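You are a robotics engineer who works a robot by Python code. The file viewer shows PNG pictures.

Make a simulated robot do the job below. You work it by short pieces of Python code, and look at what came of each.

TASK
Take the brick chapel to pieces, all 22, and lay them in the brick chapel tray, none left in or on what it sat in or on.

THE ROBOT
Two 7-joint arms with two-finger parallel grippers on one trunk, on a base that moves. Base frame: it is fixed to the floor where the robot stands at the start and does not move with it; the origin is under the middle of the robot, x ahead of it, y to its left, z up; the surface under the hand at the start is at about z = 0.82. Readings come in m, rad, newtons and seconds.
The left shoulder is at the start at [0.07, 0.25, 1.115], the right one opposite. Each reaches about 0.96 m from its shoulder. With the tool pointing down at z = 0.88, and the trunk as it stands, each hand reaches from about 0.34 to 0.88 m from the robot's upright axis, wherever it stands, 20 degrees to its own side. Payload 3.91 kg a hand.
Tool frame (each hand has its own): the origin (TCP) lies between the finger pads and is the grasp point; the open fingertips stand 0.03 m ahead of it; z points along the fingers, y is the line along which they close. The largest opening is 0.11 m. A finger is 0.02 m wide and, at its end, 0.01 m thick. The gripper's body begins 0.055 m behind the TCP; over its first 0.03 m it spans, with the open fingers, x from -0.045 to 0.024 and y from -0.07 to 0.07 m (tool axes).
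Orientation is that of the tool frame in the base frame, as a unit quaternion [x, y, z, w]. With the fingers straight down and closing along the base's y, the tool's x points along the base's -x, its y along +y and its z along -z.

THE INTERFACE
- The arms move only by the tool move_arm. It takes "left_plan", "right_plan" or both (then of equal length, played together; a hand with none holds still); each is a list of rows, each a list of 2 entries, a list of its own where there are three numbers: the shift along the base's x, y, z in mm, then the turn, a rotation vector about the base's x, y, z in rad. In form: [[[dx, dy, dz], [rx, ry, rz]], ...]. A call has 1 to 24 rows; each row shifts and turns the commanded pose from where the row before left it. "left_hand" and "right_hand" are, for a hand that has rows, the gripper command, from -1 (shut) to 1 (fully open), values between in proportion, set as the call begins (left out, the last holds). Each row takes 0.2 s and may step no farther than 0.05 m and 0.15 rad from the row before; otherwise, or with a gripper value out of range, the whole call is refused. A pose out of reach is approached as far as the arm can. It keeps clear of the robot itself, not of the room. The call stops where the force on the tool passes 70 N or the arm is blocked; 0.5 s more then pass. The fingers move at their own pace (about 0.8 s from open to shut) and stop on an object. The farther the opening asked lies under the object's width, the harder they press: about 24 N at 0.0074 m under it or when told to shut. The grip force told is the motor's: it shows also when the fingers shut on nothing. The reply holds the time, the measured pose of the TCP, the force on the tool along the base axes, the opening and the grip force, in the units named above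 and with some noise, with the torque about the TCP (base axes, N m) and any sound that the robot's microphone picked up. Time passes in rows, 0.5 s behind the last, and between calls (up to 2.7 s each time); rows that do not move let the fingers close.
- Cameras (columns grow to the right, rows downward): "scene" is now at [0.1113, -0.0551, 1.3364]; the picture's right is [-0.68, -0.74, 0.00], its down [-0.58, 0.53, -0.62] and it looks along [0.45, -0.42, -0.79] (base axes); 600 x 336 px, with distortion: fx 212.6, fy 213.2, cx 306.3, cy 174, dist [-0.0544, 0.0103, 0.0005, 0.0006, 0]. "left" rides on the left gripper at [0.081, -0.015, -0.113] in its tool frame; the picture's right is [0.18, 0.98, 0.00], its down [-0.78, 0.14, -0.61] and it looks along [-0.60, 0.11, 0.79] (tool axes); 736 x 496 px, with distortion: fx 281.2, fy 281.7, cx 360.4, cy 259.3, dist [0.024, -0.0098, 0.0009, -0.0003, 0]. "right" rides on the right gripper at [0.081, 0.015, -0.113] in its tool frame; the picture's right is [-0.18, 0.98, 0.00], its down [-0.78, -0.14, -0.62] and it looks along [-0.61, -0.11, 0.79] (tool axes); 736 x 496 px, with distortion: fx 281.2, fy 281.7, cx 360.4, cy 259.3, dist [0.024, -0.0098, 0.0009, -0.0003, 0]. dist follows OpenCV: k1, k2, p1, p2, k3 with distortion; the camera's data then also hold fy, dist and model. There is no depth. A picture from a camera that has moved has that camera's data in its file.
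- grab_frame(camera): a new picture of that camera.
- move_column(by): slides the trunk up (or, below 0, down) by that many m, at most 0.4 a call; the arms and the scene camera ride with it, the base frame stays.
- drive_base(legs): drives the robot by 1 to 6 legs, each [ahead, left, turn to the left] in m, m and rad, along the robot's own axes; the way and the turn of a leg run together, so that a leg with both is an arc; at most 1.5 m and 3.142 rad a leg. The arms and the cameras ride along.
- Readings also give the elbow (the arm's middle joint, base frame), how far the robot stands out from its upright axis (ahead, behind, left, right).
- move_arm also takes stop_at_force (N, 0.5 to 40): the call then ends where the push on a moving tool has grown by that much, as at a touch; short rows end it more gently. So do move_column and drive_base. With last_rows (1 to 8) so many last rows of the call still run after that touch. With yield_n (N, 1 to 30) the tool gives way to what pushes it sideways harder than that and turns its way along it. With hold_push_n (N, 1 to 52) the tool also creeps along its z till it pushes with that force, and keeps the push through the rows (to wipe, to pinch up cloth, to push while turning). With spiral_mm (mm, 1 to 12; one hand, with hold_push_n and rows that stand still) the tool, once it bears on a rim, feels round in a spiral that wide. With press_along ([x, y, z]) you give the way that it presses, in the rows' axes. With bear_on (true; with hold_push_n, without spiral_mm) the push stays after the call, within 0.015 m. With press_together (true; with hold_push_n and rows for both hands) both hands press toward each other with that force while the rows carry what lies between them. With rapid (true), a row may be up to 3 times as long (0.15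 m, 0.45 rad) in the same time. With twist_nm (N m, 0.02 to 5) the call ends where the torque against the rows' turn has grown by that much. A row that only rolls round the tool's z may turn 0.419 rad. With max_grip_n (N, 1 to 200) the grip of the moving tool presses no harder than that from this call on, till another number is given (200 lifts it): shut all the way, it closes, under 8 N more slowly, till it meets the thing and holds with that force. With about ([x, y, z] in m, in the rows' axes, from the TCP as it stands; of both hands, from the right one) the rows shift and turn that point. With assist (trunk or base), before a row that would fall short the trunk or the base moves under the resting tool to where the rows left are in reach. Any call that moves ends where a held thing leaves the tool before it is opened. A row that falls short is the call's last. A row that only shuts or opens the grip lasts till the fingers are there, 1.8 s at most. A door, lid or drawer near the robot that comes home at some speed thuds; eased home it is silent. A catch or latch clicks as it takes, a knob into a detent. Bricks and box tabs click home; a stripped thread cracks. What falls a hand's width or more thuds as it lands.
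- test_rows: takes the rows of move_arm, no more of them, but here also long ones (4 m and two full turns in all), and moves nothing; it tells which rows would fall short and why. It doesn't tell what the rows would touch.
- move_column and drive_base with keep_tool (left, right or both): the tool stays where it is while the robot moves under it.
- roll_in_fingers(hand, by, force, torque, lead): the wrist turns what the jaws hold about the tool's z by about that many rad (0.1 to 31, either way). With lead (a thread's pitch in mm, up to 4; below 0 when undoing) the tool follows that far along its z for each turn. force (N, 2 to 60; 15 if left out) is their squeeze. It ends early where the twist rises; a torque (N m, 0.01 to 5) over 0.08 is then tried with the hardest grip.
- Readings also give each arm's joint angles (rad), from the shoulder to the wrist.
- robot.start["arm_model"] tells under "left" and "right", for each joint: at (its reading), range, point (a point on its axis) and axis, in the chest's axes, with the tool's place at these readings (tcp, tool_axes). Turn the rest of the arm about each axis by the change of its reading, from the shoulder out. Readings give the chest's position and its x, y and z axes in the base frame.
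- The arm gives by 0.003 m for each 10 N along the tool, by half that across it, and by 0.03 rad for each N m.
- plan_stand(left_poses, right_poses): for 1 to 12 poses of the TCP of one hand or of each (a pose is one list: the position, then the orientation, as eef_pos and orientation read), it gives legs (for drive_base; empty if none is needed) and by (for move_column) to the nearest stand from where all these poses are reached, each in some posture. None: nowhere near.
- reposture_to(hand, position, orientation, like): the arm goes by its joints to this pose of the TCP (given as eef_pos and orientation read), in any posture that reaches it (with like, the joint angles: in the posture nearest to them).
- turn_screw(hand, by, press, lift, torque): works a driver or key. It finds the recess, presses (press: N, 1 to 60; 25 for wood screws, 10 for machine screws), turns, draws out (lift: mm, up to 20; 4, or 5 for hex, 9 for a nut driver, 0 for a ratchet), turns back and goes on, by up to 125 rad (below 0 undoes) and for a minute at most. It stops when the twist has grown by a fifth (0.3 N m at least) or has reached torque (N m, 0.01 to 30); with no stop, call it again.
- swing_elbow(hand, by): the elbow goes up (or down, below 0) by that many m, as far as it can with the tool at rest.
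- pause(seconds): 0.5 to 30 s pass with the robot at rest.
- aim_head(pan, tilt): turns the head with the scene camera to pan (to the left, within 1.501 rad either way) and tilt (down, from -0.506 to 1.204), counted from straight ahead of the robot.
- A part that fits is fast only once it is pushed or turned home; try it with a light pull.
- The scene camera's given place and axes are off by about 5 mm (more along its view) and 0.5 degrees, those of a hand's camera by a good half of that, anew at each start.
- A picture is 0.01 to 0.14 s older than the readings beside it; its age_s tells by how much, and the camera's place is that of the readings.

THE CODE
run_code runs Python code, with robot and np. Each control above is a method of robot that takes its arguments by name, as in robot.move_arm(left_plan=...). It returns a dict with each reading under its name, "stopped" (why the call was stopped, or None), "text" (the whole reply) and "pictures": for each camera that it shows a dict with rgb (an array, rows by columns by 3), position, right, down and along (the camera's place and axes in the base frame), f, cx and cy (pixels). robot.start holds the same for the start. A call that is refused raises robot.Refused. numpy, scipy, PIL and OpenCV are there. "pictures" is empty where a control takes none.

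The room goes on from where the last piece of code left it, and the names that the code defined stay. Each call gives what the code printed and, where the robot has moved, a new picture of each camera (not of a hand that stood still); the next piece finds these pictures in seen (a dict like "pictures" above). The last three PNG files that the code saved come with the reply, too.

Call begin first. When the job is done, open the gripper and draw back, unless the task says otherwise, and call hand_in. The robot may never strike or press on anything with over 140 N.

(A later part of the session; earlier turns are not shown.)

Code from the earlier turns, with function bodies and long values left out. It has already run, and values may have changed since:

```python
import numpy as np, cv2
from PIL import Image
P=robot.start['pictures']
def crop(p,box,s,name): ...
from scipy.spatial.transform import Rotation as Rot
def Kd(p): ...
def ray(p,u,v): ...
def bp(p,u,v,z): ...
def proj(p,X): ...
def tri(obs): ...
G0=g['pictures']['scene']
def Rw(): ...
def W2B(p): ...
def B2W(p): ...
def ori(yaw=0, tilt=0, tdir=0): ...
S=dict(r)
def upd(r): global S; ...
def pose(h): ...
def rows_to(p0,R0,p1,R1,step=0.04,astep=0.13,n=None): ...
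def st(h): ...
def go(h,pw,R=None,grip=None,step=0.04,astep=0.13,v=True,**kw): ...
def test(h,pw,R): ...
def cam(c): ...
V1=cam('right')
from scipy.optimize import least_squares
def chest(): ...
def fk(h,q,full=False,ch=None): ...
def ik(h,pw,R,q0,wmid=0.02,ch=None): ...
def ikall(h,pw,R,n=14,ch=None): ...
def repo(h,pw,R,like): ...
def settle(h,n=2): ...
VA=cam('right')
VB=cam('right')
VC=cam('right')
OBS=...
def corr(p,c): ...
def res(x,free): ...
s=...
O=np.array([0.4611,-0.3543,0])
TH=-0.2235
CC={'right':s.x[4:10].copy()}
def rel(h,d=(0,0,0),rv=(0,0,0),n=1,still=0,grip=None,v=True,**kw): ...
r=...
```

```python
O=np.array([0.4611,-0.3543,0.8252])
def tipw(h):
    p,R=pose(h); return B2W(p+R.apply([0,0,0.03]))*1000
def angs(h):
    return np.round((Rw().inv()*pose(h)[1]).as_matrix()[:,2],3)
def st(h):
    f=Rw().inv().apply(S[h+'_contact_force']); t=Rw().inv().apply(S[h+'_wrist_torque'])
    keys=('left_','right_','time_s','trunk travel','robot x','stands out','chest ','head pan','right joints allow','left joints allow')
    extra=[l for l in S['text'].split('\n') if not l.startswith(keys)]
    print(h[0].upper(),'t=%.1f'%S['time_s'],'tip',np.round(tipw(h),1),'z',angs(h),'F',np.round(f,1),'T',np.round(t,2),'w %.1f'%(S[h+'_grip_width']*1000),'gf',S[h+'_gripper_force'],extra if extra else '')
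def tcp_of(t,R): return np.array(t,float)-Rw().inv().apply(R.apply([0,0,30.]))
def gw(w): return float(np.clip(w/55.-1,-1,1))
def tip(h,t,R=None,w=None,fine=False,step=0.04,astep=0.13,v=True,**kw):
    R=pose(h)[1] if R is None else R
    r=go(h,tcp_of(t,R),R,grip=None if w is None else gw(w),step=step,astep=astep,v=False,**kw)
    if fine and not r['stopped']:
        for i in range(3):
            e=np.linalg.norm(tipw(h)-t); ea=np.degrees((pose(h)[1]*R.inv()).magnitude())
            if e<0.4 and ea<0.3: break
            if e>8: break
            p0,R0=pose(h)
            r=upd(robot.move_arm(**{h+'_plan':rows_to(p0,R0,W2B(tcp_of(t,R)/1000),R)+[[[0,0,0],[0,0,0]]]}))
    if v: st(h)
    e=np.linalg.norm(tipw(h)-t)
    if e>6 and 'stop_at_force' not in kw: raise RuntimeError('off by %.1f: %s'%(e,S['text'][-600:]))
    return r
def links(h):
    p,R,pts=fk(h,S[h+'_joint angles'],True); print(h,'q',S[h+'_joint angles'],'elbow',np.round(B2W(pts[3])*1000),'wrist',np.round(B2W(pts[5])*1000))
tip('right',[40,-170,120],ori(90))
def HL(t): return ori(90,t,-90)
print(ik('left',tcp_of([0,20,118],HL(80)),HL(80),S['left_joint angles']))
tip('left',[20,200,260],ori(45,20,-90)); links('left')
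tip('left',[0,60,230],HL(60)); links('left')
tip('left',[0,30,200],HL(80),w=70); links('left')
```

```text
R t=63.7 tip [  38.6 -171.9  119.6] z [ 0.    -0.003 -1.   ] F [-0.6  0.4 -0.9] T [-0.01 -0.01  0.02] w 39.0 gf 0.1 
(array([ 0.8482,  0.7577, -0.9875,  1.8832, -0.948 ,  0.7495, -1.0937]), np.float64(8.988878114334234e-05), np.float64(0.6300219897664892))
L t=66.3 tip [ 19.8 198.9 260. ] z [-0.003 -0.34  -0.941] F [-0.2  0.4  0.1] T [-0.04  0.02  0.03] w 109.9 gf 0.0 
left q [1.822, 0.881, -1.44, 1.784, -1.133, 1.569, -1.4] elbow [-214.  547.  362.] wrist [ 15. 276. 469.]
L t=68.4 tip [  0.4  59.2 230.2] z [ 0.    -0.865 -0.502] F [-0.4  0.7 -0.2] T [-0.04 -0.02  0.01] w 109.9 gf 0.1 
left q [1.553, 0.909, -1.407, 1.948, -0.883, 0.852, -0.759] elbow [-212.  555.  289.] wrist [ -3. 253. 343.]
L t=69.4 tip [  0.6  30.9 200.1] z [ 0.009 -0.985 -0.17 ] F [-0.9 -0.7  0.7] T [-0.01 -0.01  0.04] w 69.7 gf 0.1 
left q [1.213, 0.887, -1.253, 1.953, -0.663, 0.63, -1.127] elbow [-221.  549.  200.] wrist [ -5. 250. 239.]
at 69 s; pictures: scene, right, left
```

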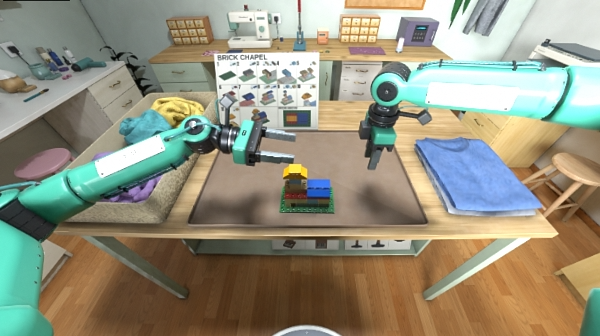

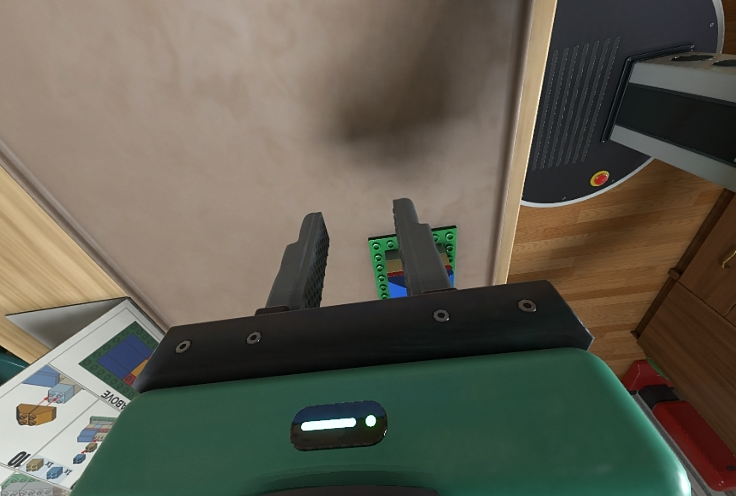

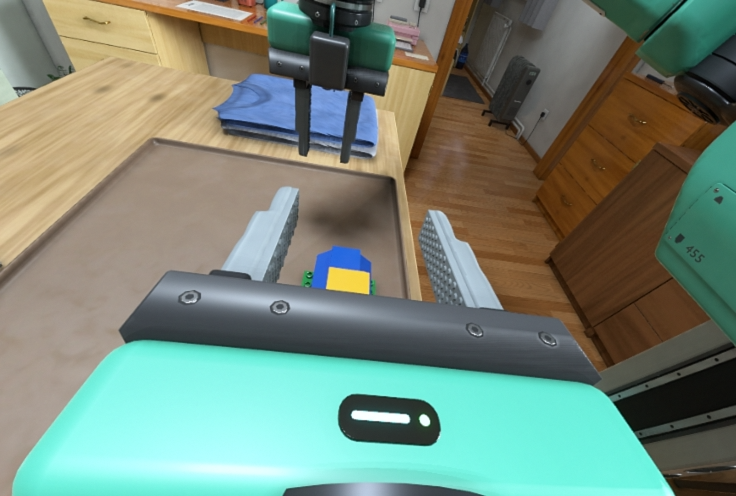

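```python
r=upd(robot.move_column(by=0.15)); st('left'); links('left')
r=upd(robot.swing_elbow(hand='left',by=0.15)); st('left'); links('left')
SC=cam('scene')
crop(G0,(100,130,320,320),5,'a.png'); crop(SC,(20,90,260,280),5,'b.png')
```

```text
L t=71.7 tip [  0.8  31.1 350. ] z [ 0.01  -0.985 -0.173] F [-0.2 -0.2  0.7] T [-0.03 -0.02  0.  ] w 69.7 gf 0.0 
left q [1.215, 0.887, -1.26, 1.953, -0.658, 0.628, -1.133] elbow [-220.  548.  352.] wrist [ -4. 249. 389.]
L t=73.5 tip [  0.3  31.  350.3] z [ 0.011 -0.985 -0.173] F [-0.5 -0.3 -0.1] T [-0.01 -0.01  0.  ] w 69.7 gf 0.1 
left q [1.812, 0.86, -2.021, 1.953, 0.229, 0.534, -1.885] elbow [-205.  542.  499.] wrist [ -6. 249. 390.]
at 73 s; pictures: scene, right, left, a.png, b.png
```

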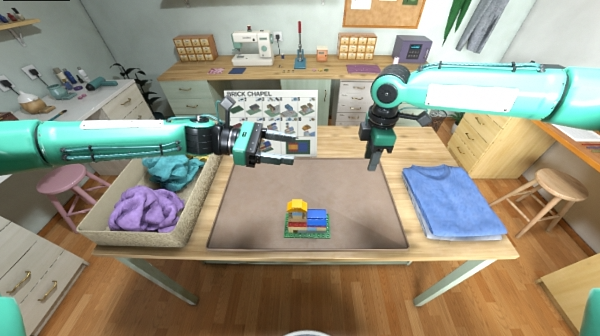

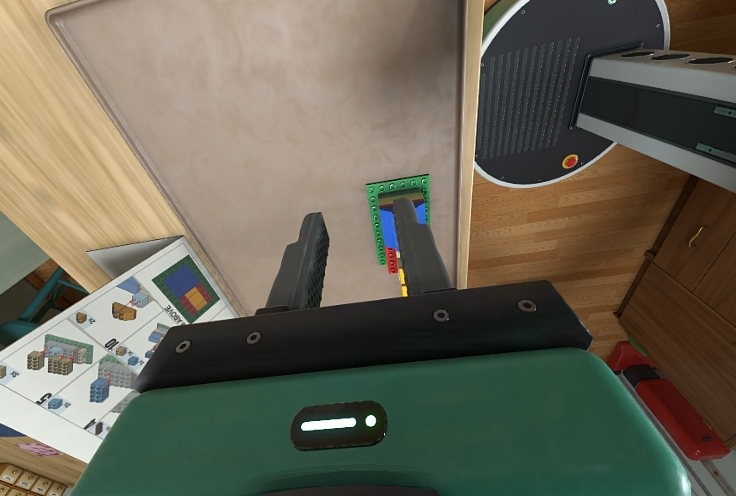

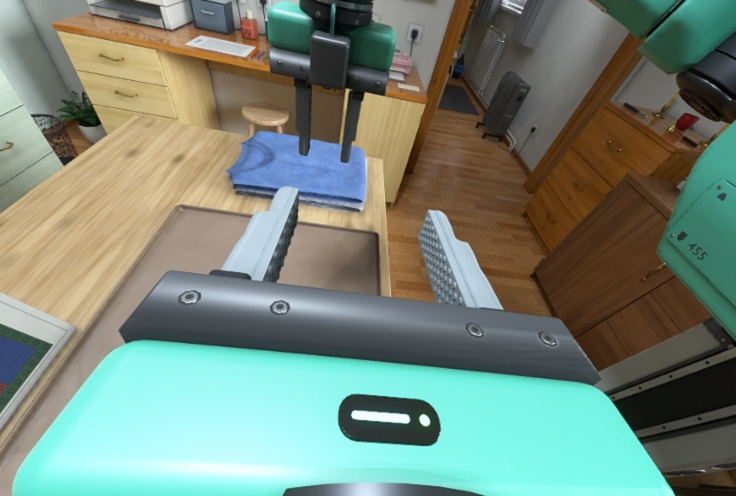

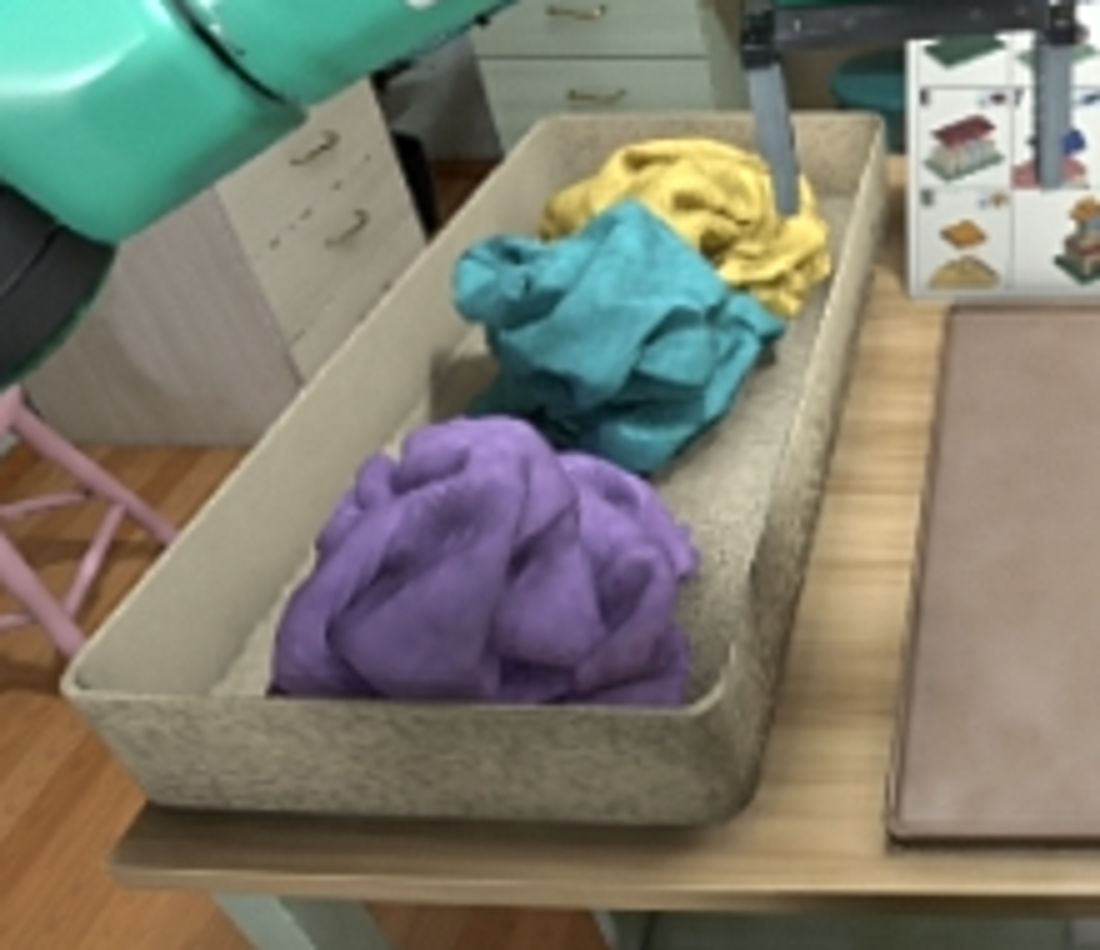

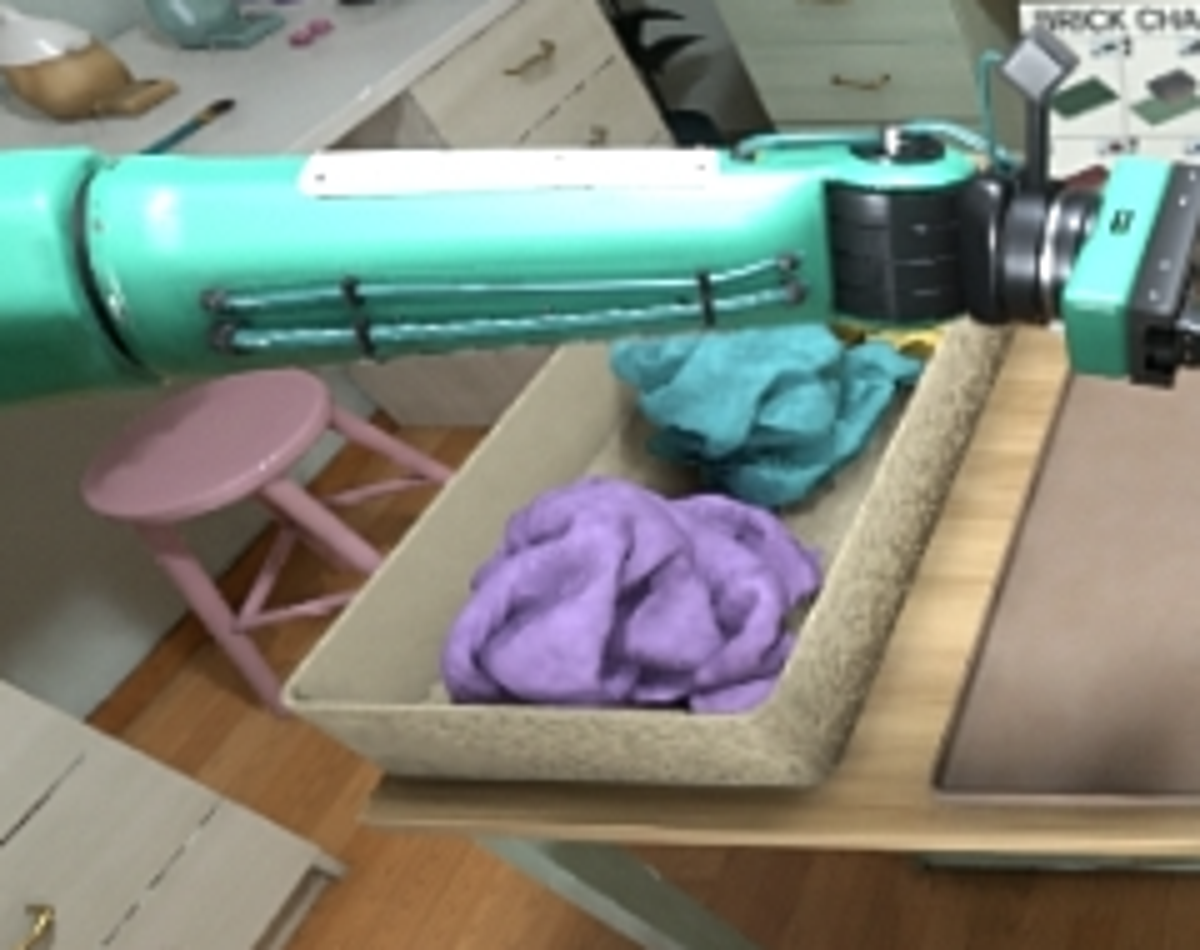

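```python
print(B2W(tri([(G0,113,267.6),(SC,77,230)])),B2W(tri([(G0,241,271.6),(SC,171,232.4)])))
for (u,v) in [(208,247),(408,247),(379,159),(236,159)]: print('tray',B2W(bp(SC,u,v,0.83)))
def clear_l():
    p,R,pts=fk('left',S['left_joint angles'],True); e=B2W(pts[3])*1000; w=B2W(pts[5])*1000
    t=(410-w[1])/(e[1]-w[1]); print('  left elbow',np.round(e),'wrist',np.round(w),'forearm at b=410',np.round(w+t*(e-w)),'q',S['left_joint angles'])
tip('left',[0,25,250],HL(80)); clear_l()
tip('left',[0,25,170],HL(80)); clear_l()
```

```text
[-0.0899  0.7379  0.0844] [-0.0912  0.4133  0.0939]
tray [-0.093   0.327   0.0048]
tray [-0.0796 -0.3373  0.0048]
tray [ 0.3538 -0.3333  0.0048]
tray [0.3404 0.34   0.0048]
L t=75.0 tip [  2.4  24.  248.8] z [-0.001 -0.985 -0.174] F [ 0.1  0.6 -0.7] T [ 0.03 -0.   -0.01] w 69.7 gf 0.1 
  left elbow [-185.  531.  432.] wrist [ -1. 243. 288.] forearm at b=410 [-107.  410.  371.] q [1.595, 0.819, -1.997, 1.88, 0.225, 0.538, -2.061]
L t=75.9 tip [ -1.3  26.  170. ] z [-0.002 -0.985 -0.171] F [ 0.2 -0.5  0.3] T [-0.01  0.03  0.02] w 69.7 gf 0.0 
  left elbow [-181.  522.  381.] wrist [ -4. 245. 210.] forearm at b=410 [-110.  410.  312.] q [1.421, 0.785, -1.976, 1.787, 0.223, 0.567, -2.203]
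at 76 s; pictures: scene, left
```

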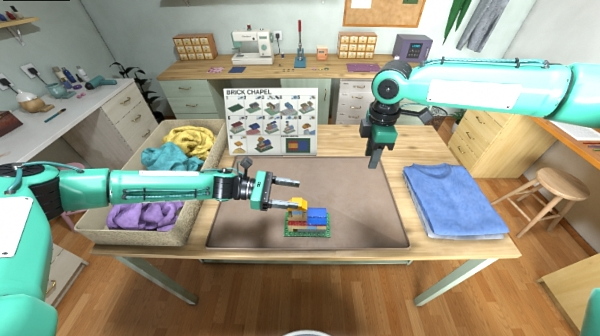

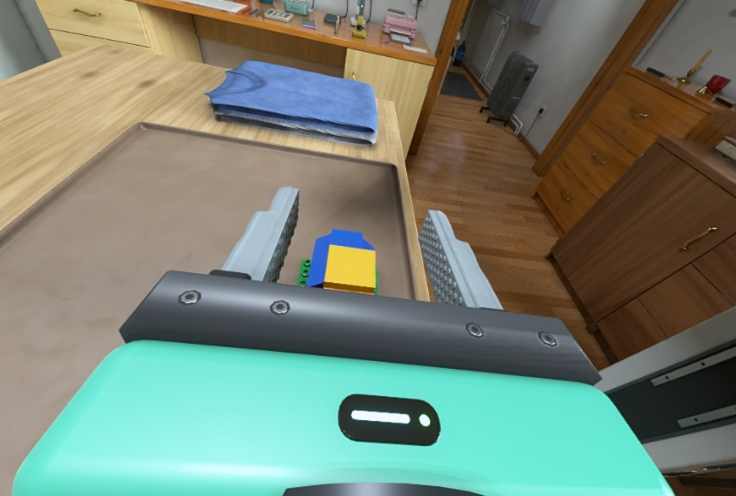

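```python
PARTS=dict(plate=(-48,48,-80,80,0,6.4),arch=(-32,32,48,64,6.4,25.6),brown=(-32,32,32,48,6.4,25.6),gA=(-32,0,-32,32,6.4,25.6),gB=(0,32,-32,32,6.4,25.6),gC=(-32,32,-64,-32,6.4,25.6),
t1=(-32,32,32,64,25.6,44.8),t2=(-32,32,0,32,25.6,44.8),lbN=(-32,0,-32,0,25.6,44.8),lbF=(0,32,-32,0,25.6,44.8),t3=(-32,32,-64,-32,25.6,44.8),
rL=(-32,32,0,64,44.8,51.2),rR=(-32,32,-64,0,44.8,51.2),bN=(-32,0,-64,0,51.2,70.4),bF=(0,32,-64,0,51.2,70.4),t4=(-16,16,0,64,51.2,70.4),bT=(-16,16,-64,0,70.4,76.8),
t5=(-16,16,16,48,70.4,89.6),lb3=(-16,16,16,48,89.6,108.8),yL=(-16,16,32,64,108.8,128),yR=(-16,16,0,32,108.8,128),yT=(-16,16,16,48,128,134.4))
CC['left']=np.zeros(6)
def overlay(p,c,names,box,sc,name,tops=True):
    q=corr(p,CC[c]) if c in CC else p
    im=np.array(Image.fromarray(p['rgb']).crop(box).resize(((box[2]-box[0])*sc,(box[3]-box[1])*sc),Image.BICUBIC))
    for n in names:
        a0,a1,b0,b1,z0,z1=PARTS[n]
        X=np.array([[a0,b0,z1],[a1,b0,z1],[a1,b1,z1],[a0,b1,z1]])/1000
        uv=(proj(q,[W2B(x) for x in X])-box[:2]+0.5)*sc
        for u in uv: cv2.drawMarker(im,tuple(int(x) for x in u),(255,0,255),cv2.MARKER_CROSS,12,1)
    Image.fromarray(im).save(name)
tip('left',[0,19,115],HL(88),fine=True,step=0.02); clear_l()
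tip('right',[0,20,230],ori(90),w=50)
tip('right',[0,32,160],ori(90),fine=True)
VR=cam('right'); VL=cam('left')
overlay(VR,'right',['plate','bT','yT','rL'],(220,60,520,320),4,'a.png')
overlay(VL,'left',['plate','bT','yT'],(220,60,520,320),4,'b.png')
```

```text
L t=78.5 tip [  0.4  18.  116.5] z [ 0.001 -0.999 -0.035] F [-0.2  0.3  0.1] T [-0.02 -0.   -0.01] w 69.7 gf 0.1 
  left elbow [-188.  501.  314.] wrist [ -3. 240. 127.] forearm at b=410 [-124.  410.  248.] q [1.166, 0.723, -1.848, 1.616, 0.26, 0.71, -2.367]
R t=80.1 tip [  0.2  19.9 230.9] z [-0.003  0.005 -1.   ] F [-0.6  0.2 -0.6] T [0.02 0.01 0.03] w 49.9 gf 0.0 
R t=83.5 tip [  0.3  31.8 160.1] z [ 0.001  0.002 -1.   ] F [-1.1 -0.1 -0.1] T [ 0.01 -0.02 -0.05] w 49.9 gf 0.0
at 84 s; pictures: scene, right, left, a.png, b.png
```

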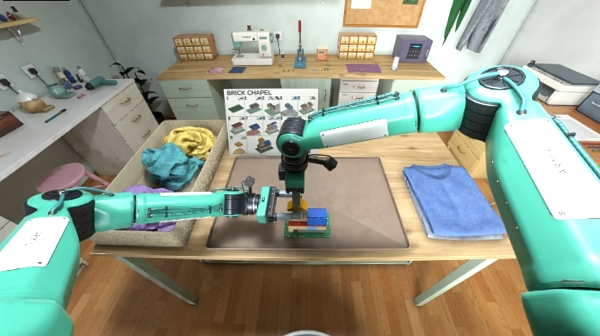

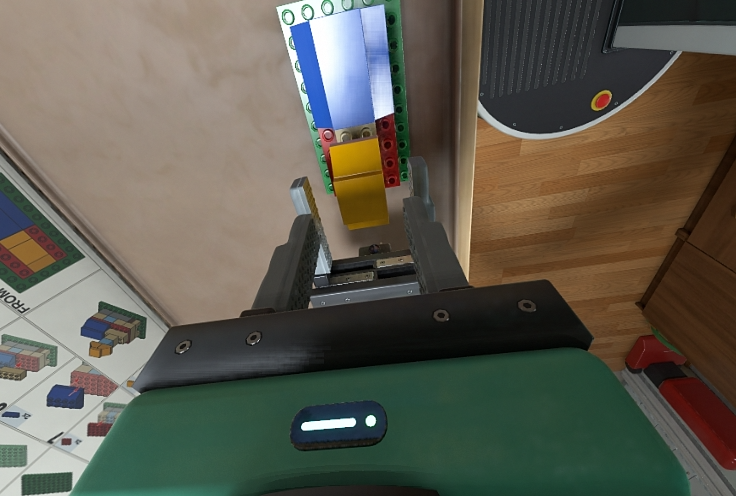

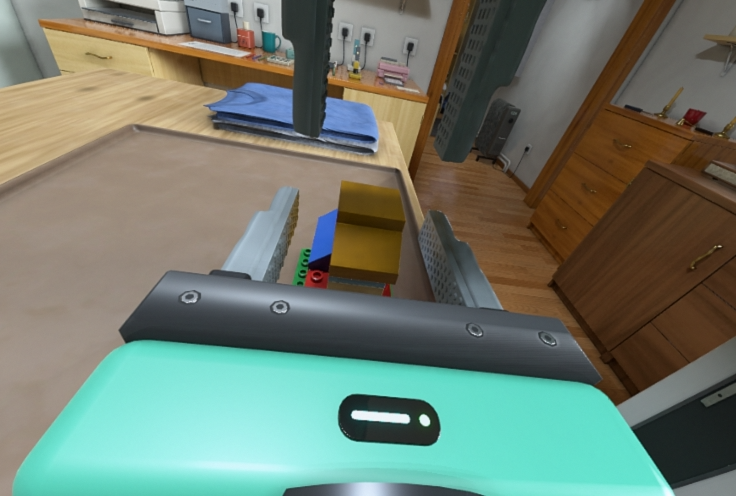

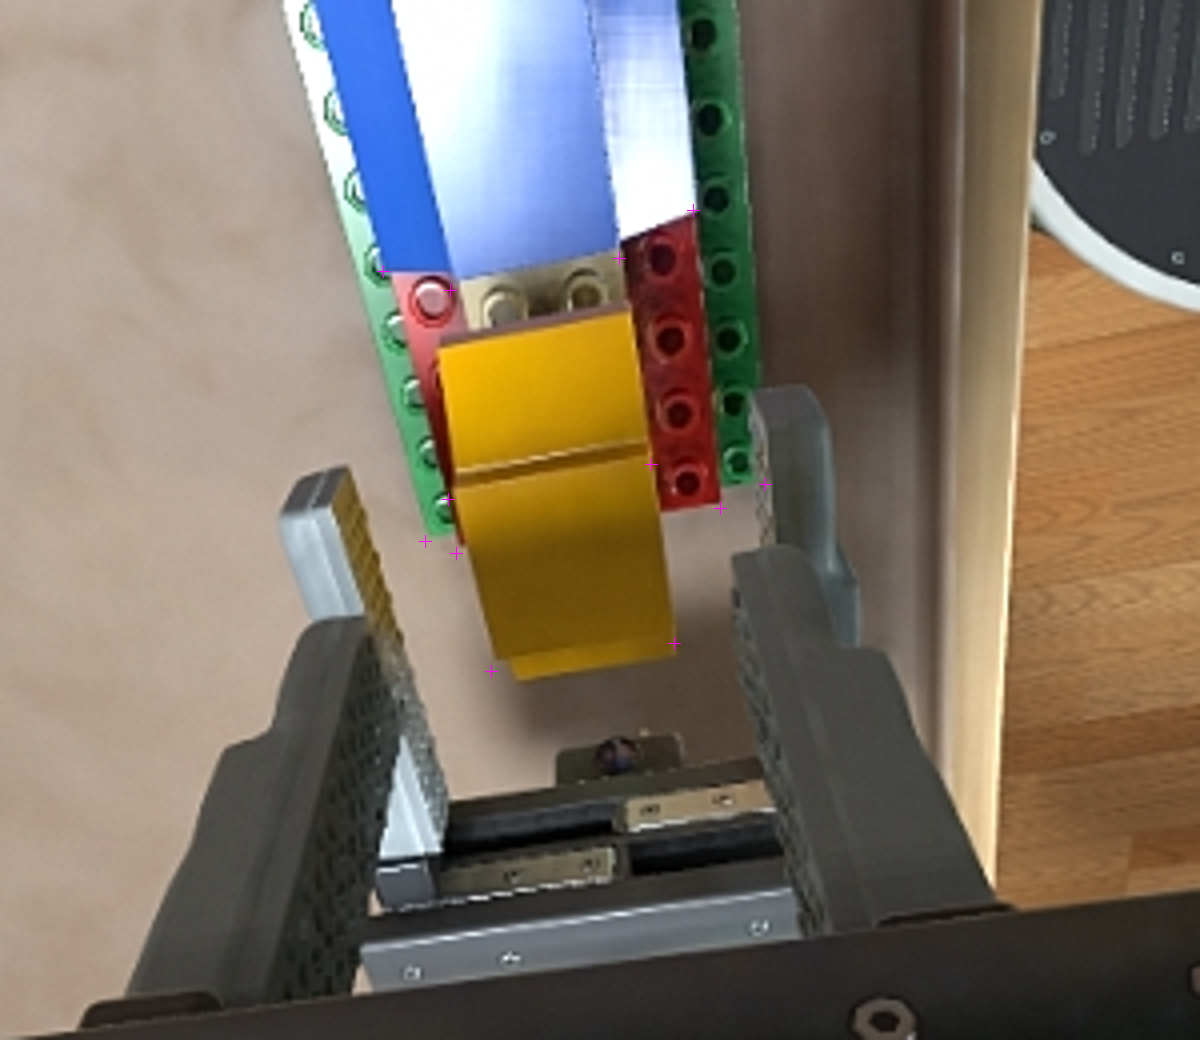

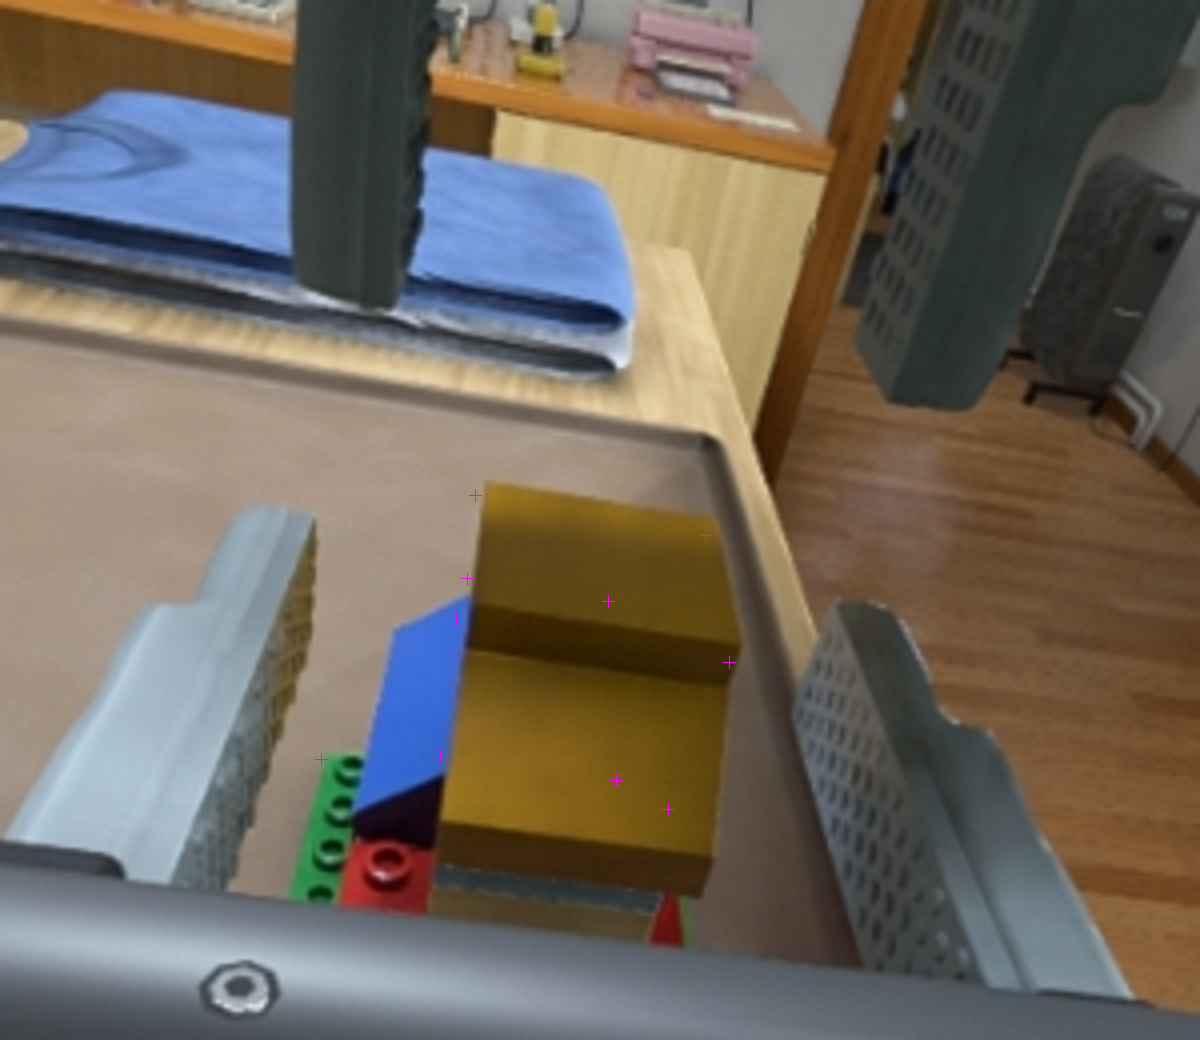

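```python
st('left')
tip('right',[0,32,142],ori(90),w=5,fine=True)
tip('right',[0,32,130],ori(90),step=0.001,stop_at_force=2.5)
rel('right',(0,0,-0.5),still=3)
rel('right',(0,0,-0.5),still=3)
tip('right',[0,32,150],ori(90),w=5)
tip('right',[0,32,150],ori(90),w=50,fine=True)
st('left')
```

```text
L t=83.5 tip [  0.7  20.2 116.7] z [ 0.004 -0.999 -0.032] F [ 0.9  0.  -0.2] T [ 0.01 -0.01 -0.01] w 69.7 gf 0.1 
R t=86.0 tip [  0.9  32.  143.4] z [ 0.005  0.006 -1.   ] F [0.2 0.4 0.1] T [0.   0.   0.01] w 3.9 gf 0.1 
R t=88.6 tip [ -2.3  31.4 134.9] z [-0.006  0.002 -1.   ] F [-0.1 -0.1  1.2] T [-0.02 -0.    0.01] w 3.9 gf 0.2 ["stopped in row 10 (right hand): the force on the tool changed by as much as was asked; the commanded pose now lies on the row's line, as far along as the tool got"]
R t=89.5 tip [ -2.2  31.3 134.9] z [-0.006  0.002 -1.   ] F [0.3 0.1 0.2] T [ 0.02  0.05 -0.01] w 3.9 gf 0.0 
R t=90.4 tip [ -2.2  31.3 134.8] z [-0.006  0.002 -1.   ] F [-0.9  0.3  2.4] T [-0.01 -0.03 -0.01] w 3.6 gf 0.1 
R t=91.1 tip [  1.   32.3 147.9] z [ 0.003 -0.005 -1.   ] F [0.3 0.3 0.2] T [ 0.   -0.02  0.01] w 3.9 gf 0.1 
R t=93.3 tip [  0.3  32.9 149.1] z [ 0.    -0.003 -1.   ] F [ 0.3 -0.4 -0.6] T [ 0.02  0.03 -0.03] w 49.9 gf 0.0 
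L t=93.3 tip [  0.7  20.1 116.6] z [ 0.005 -0.999 -0.032] F [0.2 0.7 0.2] T [0.02 0.03 0.02] w 69.7 gf 0.1
at 93 s; pictures: scene, right
```

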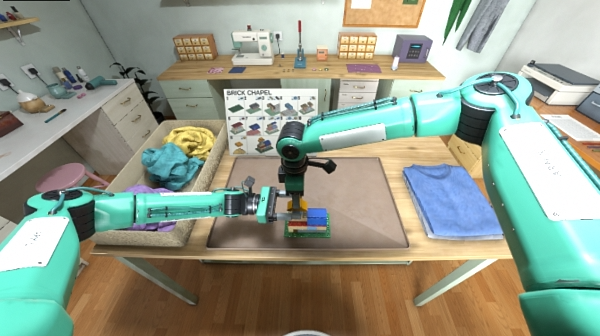

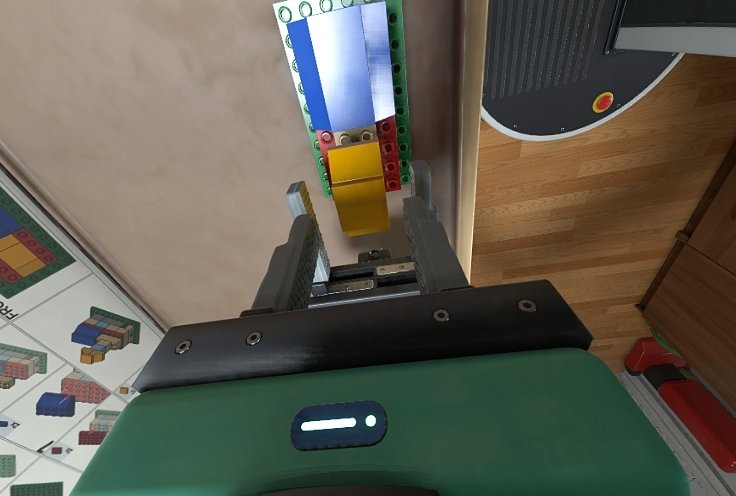

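```python
def finep(h,t,R,tol=0.6,n=6,g=0.6,wt=(1,1,1)):
    for i in range(n):
        e=np.array(t)-tipw(h); rv=Rw().inv().apply((R*pose(h)[1].inv()).as_rotvec())
        if np.linalg.norm(e*wt)<tol and np.linalg.norm(rv)<0.008: break
        if np.linalg.norm(e)>8: break
        rel(h,e*g,rv*g,still=1,v=False,about=list(pose(h)[1].apply([0,0,0.03])))
def tip(h,t,R=None,w=None,fine=False,step=0.04,astep=0.13,v=True,**kw):
    R=pose(h)[1] if R is None else R
    r=go(h,tcp_of(t,R),R,grip=None if w is None else gw(w),step=step,astep=astep,v=False,**kw)
    if fine and not r['stopped']: finep(h,t,R)
    if v: st(h)
    e=np.linalg.norm(tipw(h)-t)
    if e>6 and 'stop_at_force' not in kw: raise RuntimeError('off by %.1f: %s'%(e,S['text'][-600:]))
    return r
def grip(h,w,n=5,**kw): return rel(h,n=n,grip=gw(w),**kw)
finep('left',[0,19,114.5],HL(88)); st('left')
grip('left',38); grip('left',0)
tip('right',[0,32,136],ori(90),w=44,fine=True,step=0.01)
tip('right',[0,32,129.3],ori(90),fine=True,step=0.004)
st('left')
crop(cam('left'),(220,60,520,320),4,'a.png')
```

```text
L t=97.0 tip [ -0.8  19.1 114.6] z [-0.002 -0.999 -0.033] F [ 1.  -0.5  0.1] T [0.02 0.   0.04] w 69.7 gf 0.1 
L t=98.4 tip [ -0.3  19.2 114.6] z [-0.002 -0.999 -0.033] F [0.3 0.4 0.4] T [-0.    0.02 -0.03] w 38.0 gf 0.0 
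L t=99.8 tip [ -0.3  19.1 114.9] z [-0.002 -1.    -0.031] F [-1.6  0.4  0.1] T [ 0.01 -0.03  0.  ] w 31.4 gf 23.7 
R t=103.1 tip [  0.1  32.1 135.8] z [ 0.  0. -1.] F [0.9 0.5 0.1] T [ 0.01  0.02 -0.02] w 43.5 gf 0.0 
R t=107.1 tip [  0.1  31.2 129.5] z [-0.004  0.001 -1.   ] F [ 0.7 -0.   0.1] T [-0.02 -0.   -0.03] w 43.5 gf 0.1 
L t=107.1 tip [ -0.3  19.1 114.8] z [-0.004 -1.    -0.031] F [-1.2  0.4  1. ] T [-0.01 -0.03  0.02] w 31.4 gf 23.7
at 107 s; pictures: scene, right, left, a.png
```

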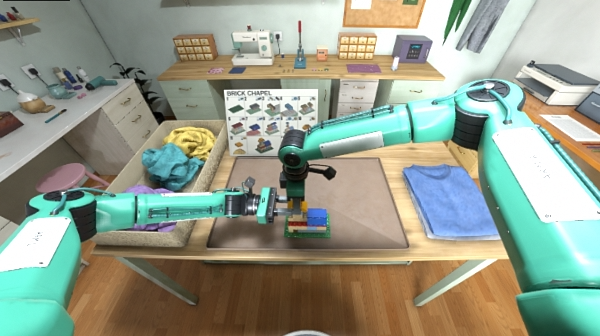

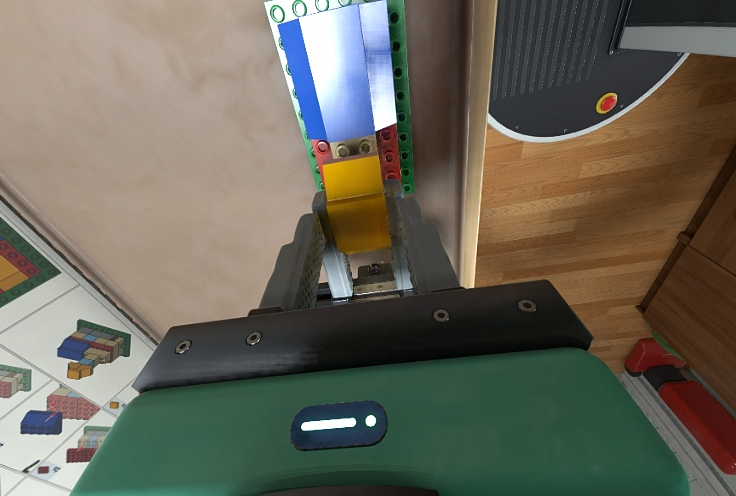

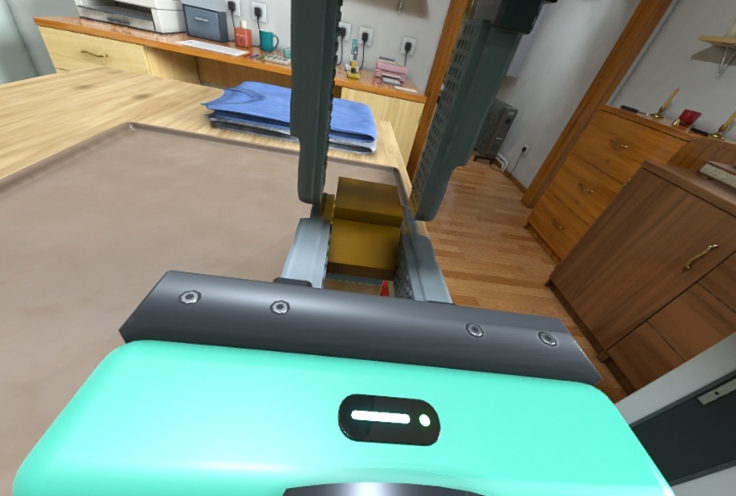

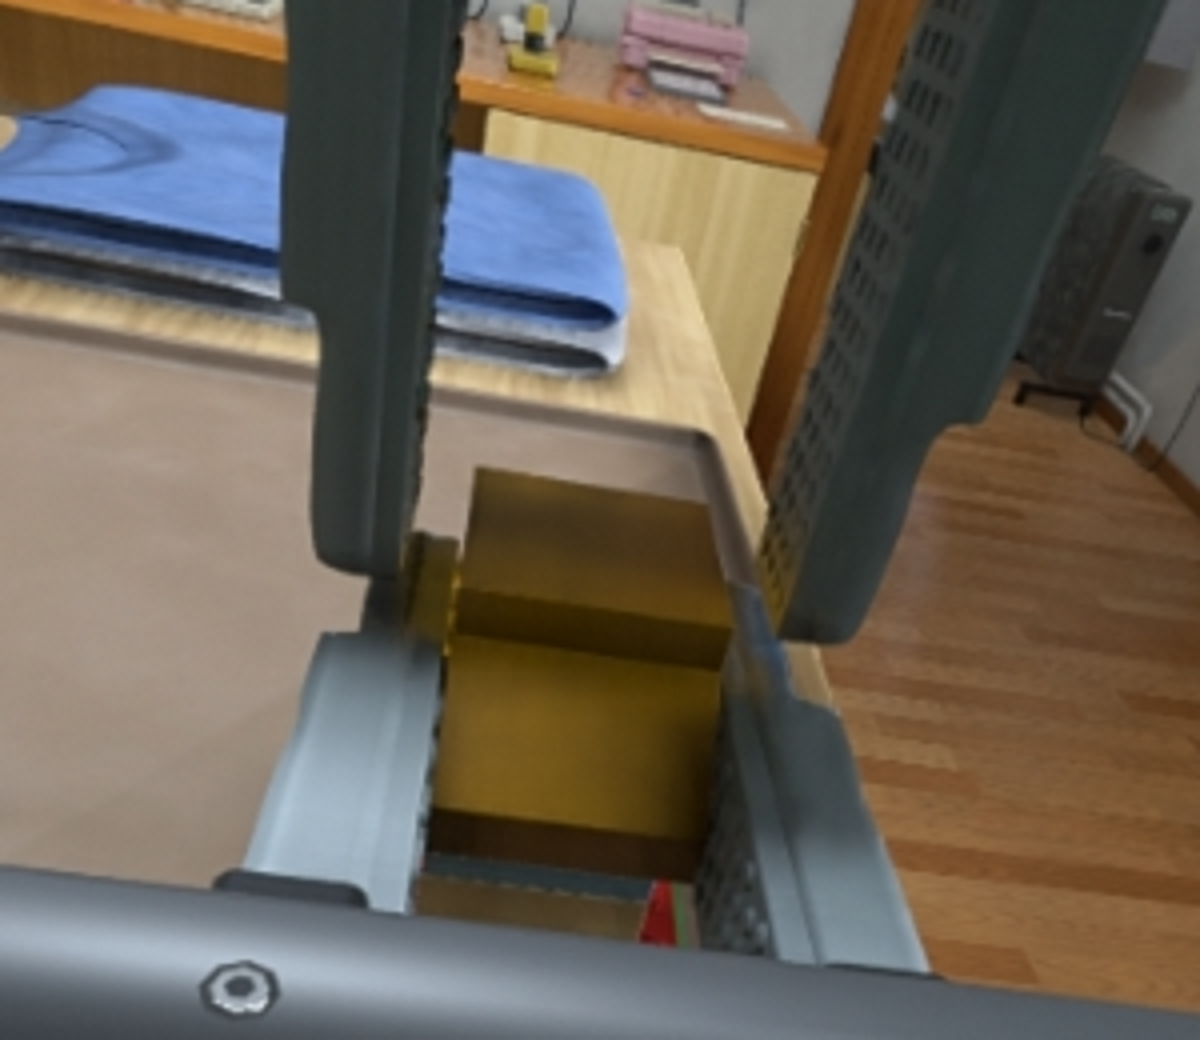

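```python
def rel2(dl=(0,0,0),dr=(0,0,0),rvl=(0,0,0),rvr=(0,0,0),n=1,still=0,v=True,**kw):
    f=lambda d,rv:[[list(Rw().apply(np.array(d,float))/n),list(Rw().apply(np.array(rv,float))/n)]]*n+[[[0,0,0],[0,0,0]]]*still
    r=upd(robot.move_arm(left_plan=f(dl,rvl),right_plan=f(dr,rvr),**kw))
    if v: st('right'); st('left')
    return r
grip('right',0); st('left')
for i in range(6):
    rel2((0,0,-0.6),(0,0,1.2),still=1)
    if tipw('right')[2]>133.5: break
crop(cam('left'),(220,60,520,320),4,'a.png')
```

```text
R t=108.5 tip [ -0.3  31.  129.6] z [-0.003 -0.    -1.   ] F [1.4 0.3 0.6] T [ 0.02  0.   -0.02] w 30.9 gf 24.5 
L t=108.5 tip [ -0.7  19.  114.8] z [-0.006 -1.    -0.031] F [-2.1 -0.6 -0.1] T [-0.02 -0.02 -0.09] w 31.4 gf 24.4 
R t=109.0 tip [  0.2  31.1 129.7] z [-0.002  0.001 -1.   ] F [ 1.2 -0.3 -1. ] T [-0.02  0.01 -0.03] w 30.9 gf 24.1 
L t=109.0 tip [  0.5  18.7 114.5] z [-0.001 -0.999 -0.032] F [-1.8 -0.4  1.8] T [ 0.    0.03 -0.05] w 31.4 gf 24.2 
R t=109.5 tip [ -0.2  31.1 130. ] z [-0.     0.003 -1.   ] F [ 2.8  1.9 -5. ] T [ 0.09 -0.06 -0.02] w 30.9 gf 24.2 
L t=109.5 tip [  0.   18.7 114.9] z [-0.002 -1.    -0.029] F [-2.4 -0.6  3.5] T [ 0.   -0.05 -0.02] w 31.4 gf 24.4 
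R t=110.0 tip [  0.7  30.8 129. ] z [-0.002  0.001 -1.   ] F [ 0.9  1.2 -7.9] T [ 0.01 -0.04 -0.01] w 30.9 gf 23.8 
L t=110.0 tip [ -1.8  19.2 115.1] z [-0.004 -1.    -0.031] F [-1.2 -1.7  6.2] T [-0.03  0.   -0.02] w 31.4 gf 23.9 
R t=110.5 tip [  0.8  31.7 130.4] z [-0.002  0.001 -1.   ] F [ 2.6 -0.9 -7.4] T [ 0.01 -0.07  0.  ] w 30.9 gf 24.4 ['heard: pop']
L t=110.5 tip [ -1.9  18.7 114.7] z [-0.004 -1.    -0.027] F [-1.9 -0.5  5.3] T [-0.02 -0.04 -0.05] w 31.4 gf 24.0 ['heard: pop']
R t=111.3 tip [ -0.7  32.9 136.4] z [ 0.  0. -1.] F [ 0.9 -0.2 -0.6] T [-0.01 -0.03  0.01] w 30.9 gf 23.9 
L t=111.3 tip [ -0.4  18.5 114.3] z [-0.001 -1.    -0.028] F [-1.4 -1.   6.2] T [-0.05  0.02 -0.02] w 31.4 gf 23.9
at 111 s; pictures: scene, right, left, a.png
```

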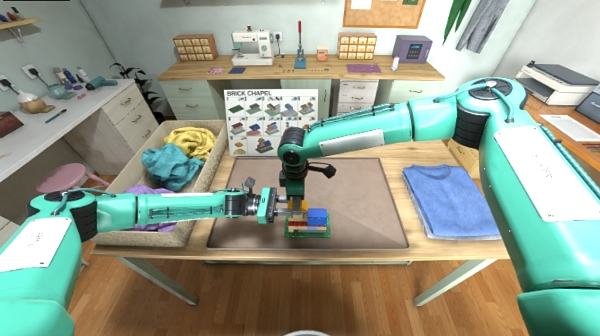

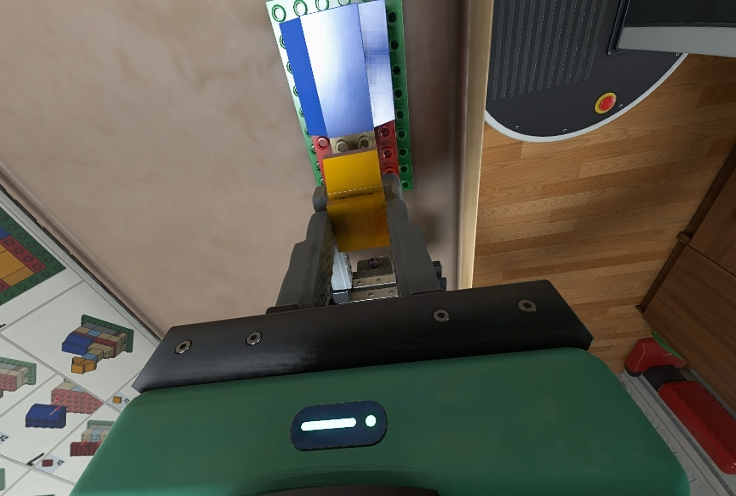

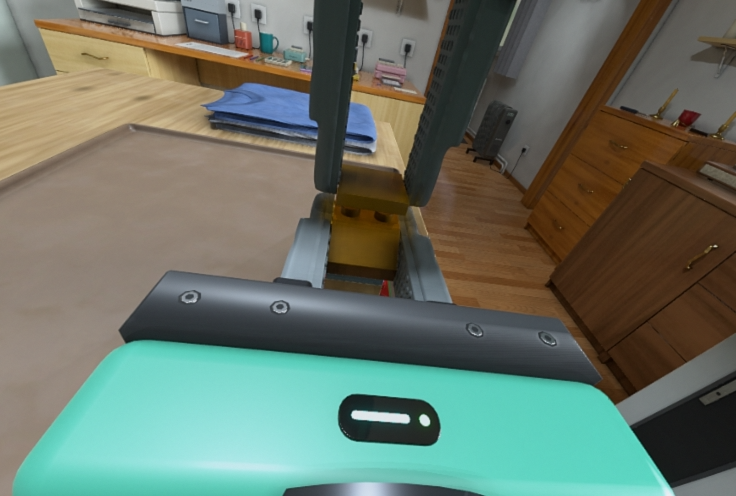

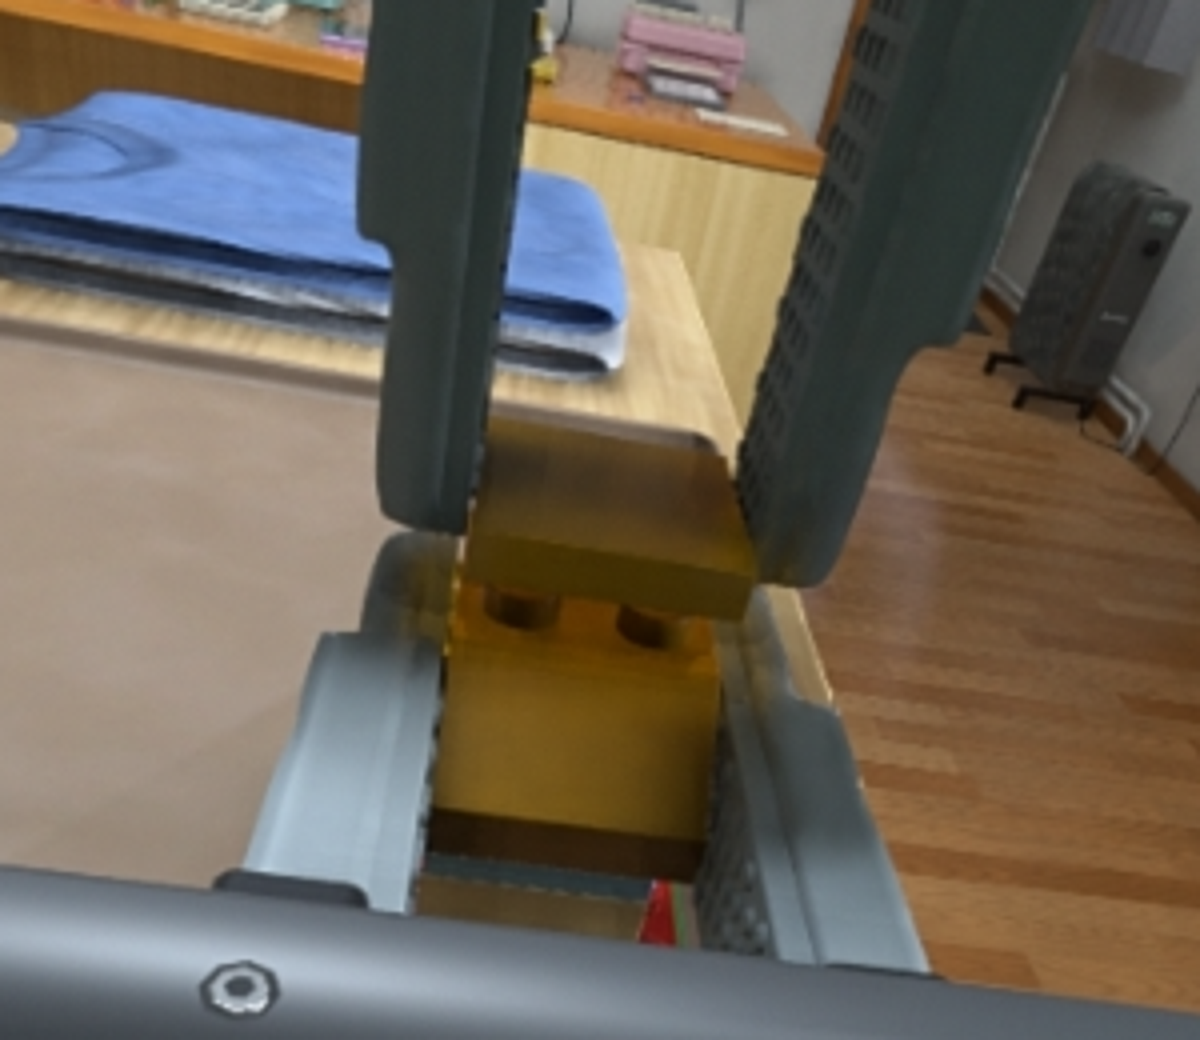

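```python
def place(h,a,b,ztip,R,wopen,zsafe=None,up=70):
    t=tipw(h); Rc=pose(h)[1]
    if zsafe is not None and t[2]<zsafe: tip(h,[t[0],t[1],zsafe],Rc,step=0.02,v=False)
    z=max(tipw(h)[2],ztip+40)
    tip(h,[a,b,z],R,step=0.03,v=False)
    tip(h,[a,b,ztip+7],R,step=0.025)
    r=tip(h,[a,b,ztip-4],R,step=0.002,stop_at_force=3)
    grip(h,wopen,n=3)
    t=tipw(h); tip(h,[t[0],t[1],t[2]+20],R,step=0.01,v=False); tip(h,[t[0],t[1],up],R)
rel('left',(0,0,1.5))
tip('right',[0,32,165],ori(90),step=0.015)
place('right',255,-280,1.3,ori(90),48)
links('right')
```

```text
L t=111.5 tip [ -0.5  18.5 114.3] z [-0.003 -1.    -0.028] F [-1.  -2.   4.2] T [-0.1  -0.05 -0.03] w 31.4 gf 24.2 
R t=112.6 tip [ -0.4  30.1 164.4] z [-0.004  0.001 -1.   ] F [-1.3 -0.8  0.3] T [-0.    0.01  0.02] w 30.9 gf 24.4 
R t=118.2 tip [ 252.9 -279.6    6.9] z [ 0.001  0.002 -1.   ] F [-0.5  0.3 -0.3] T [0.01 0.   0.01] w 30.9 gf 23.8 
R t=119.8 tip [ 255.4 -279.6    0.4] z [ 0.  0. -1.] F [ 1.  -1.8  1.2] T [ 0.05  0.   -0.02] w 30.9 gf 24.2 ["stopped in row 5 (right hand): the force on the tool changed by as much as was asked; the commanded pose now lies on the row's line, as far along as the tool got"]
R t=121.1 tip [ 255.2 -279.6   -0. ] z [ 0.  0. -1.] F [-0.4  0.3  0.5] T [ 0.01 -0.02  0.  ] w 47.7 gf 0.0 
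R t=123.0 tip [ 254.5 -278.8   70. ] z [ 0.  0. -1.] F [ 0.8 -1.4  0.5] T [-0.01  0.01 -0.01] w 47.7 gf 0.0 
right q [1.468, 0.429, -1.847, 0.815, 1.723, -1.271, -1.175] elbow [ -84. -396.  399.] wrist [ 251. -277.  294.]
at 123 s; pictures: scene, right
```

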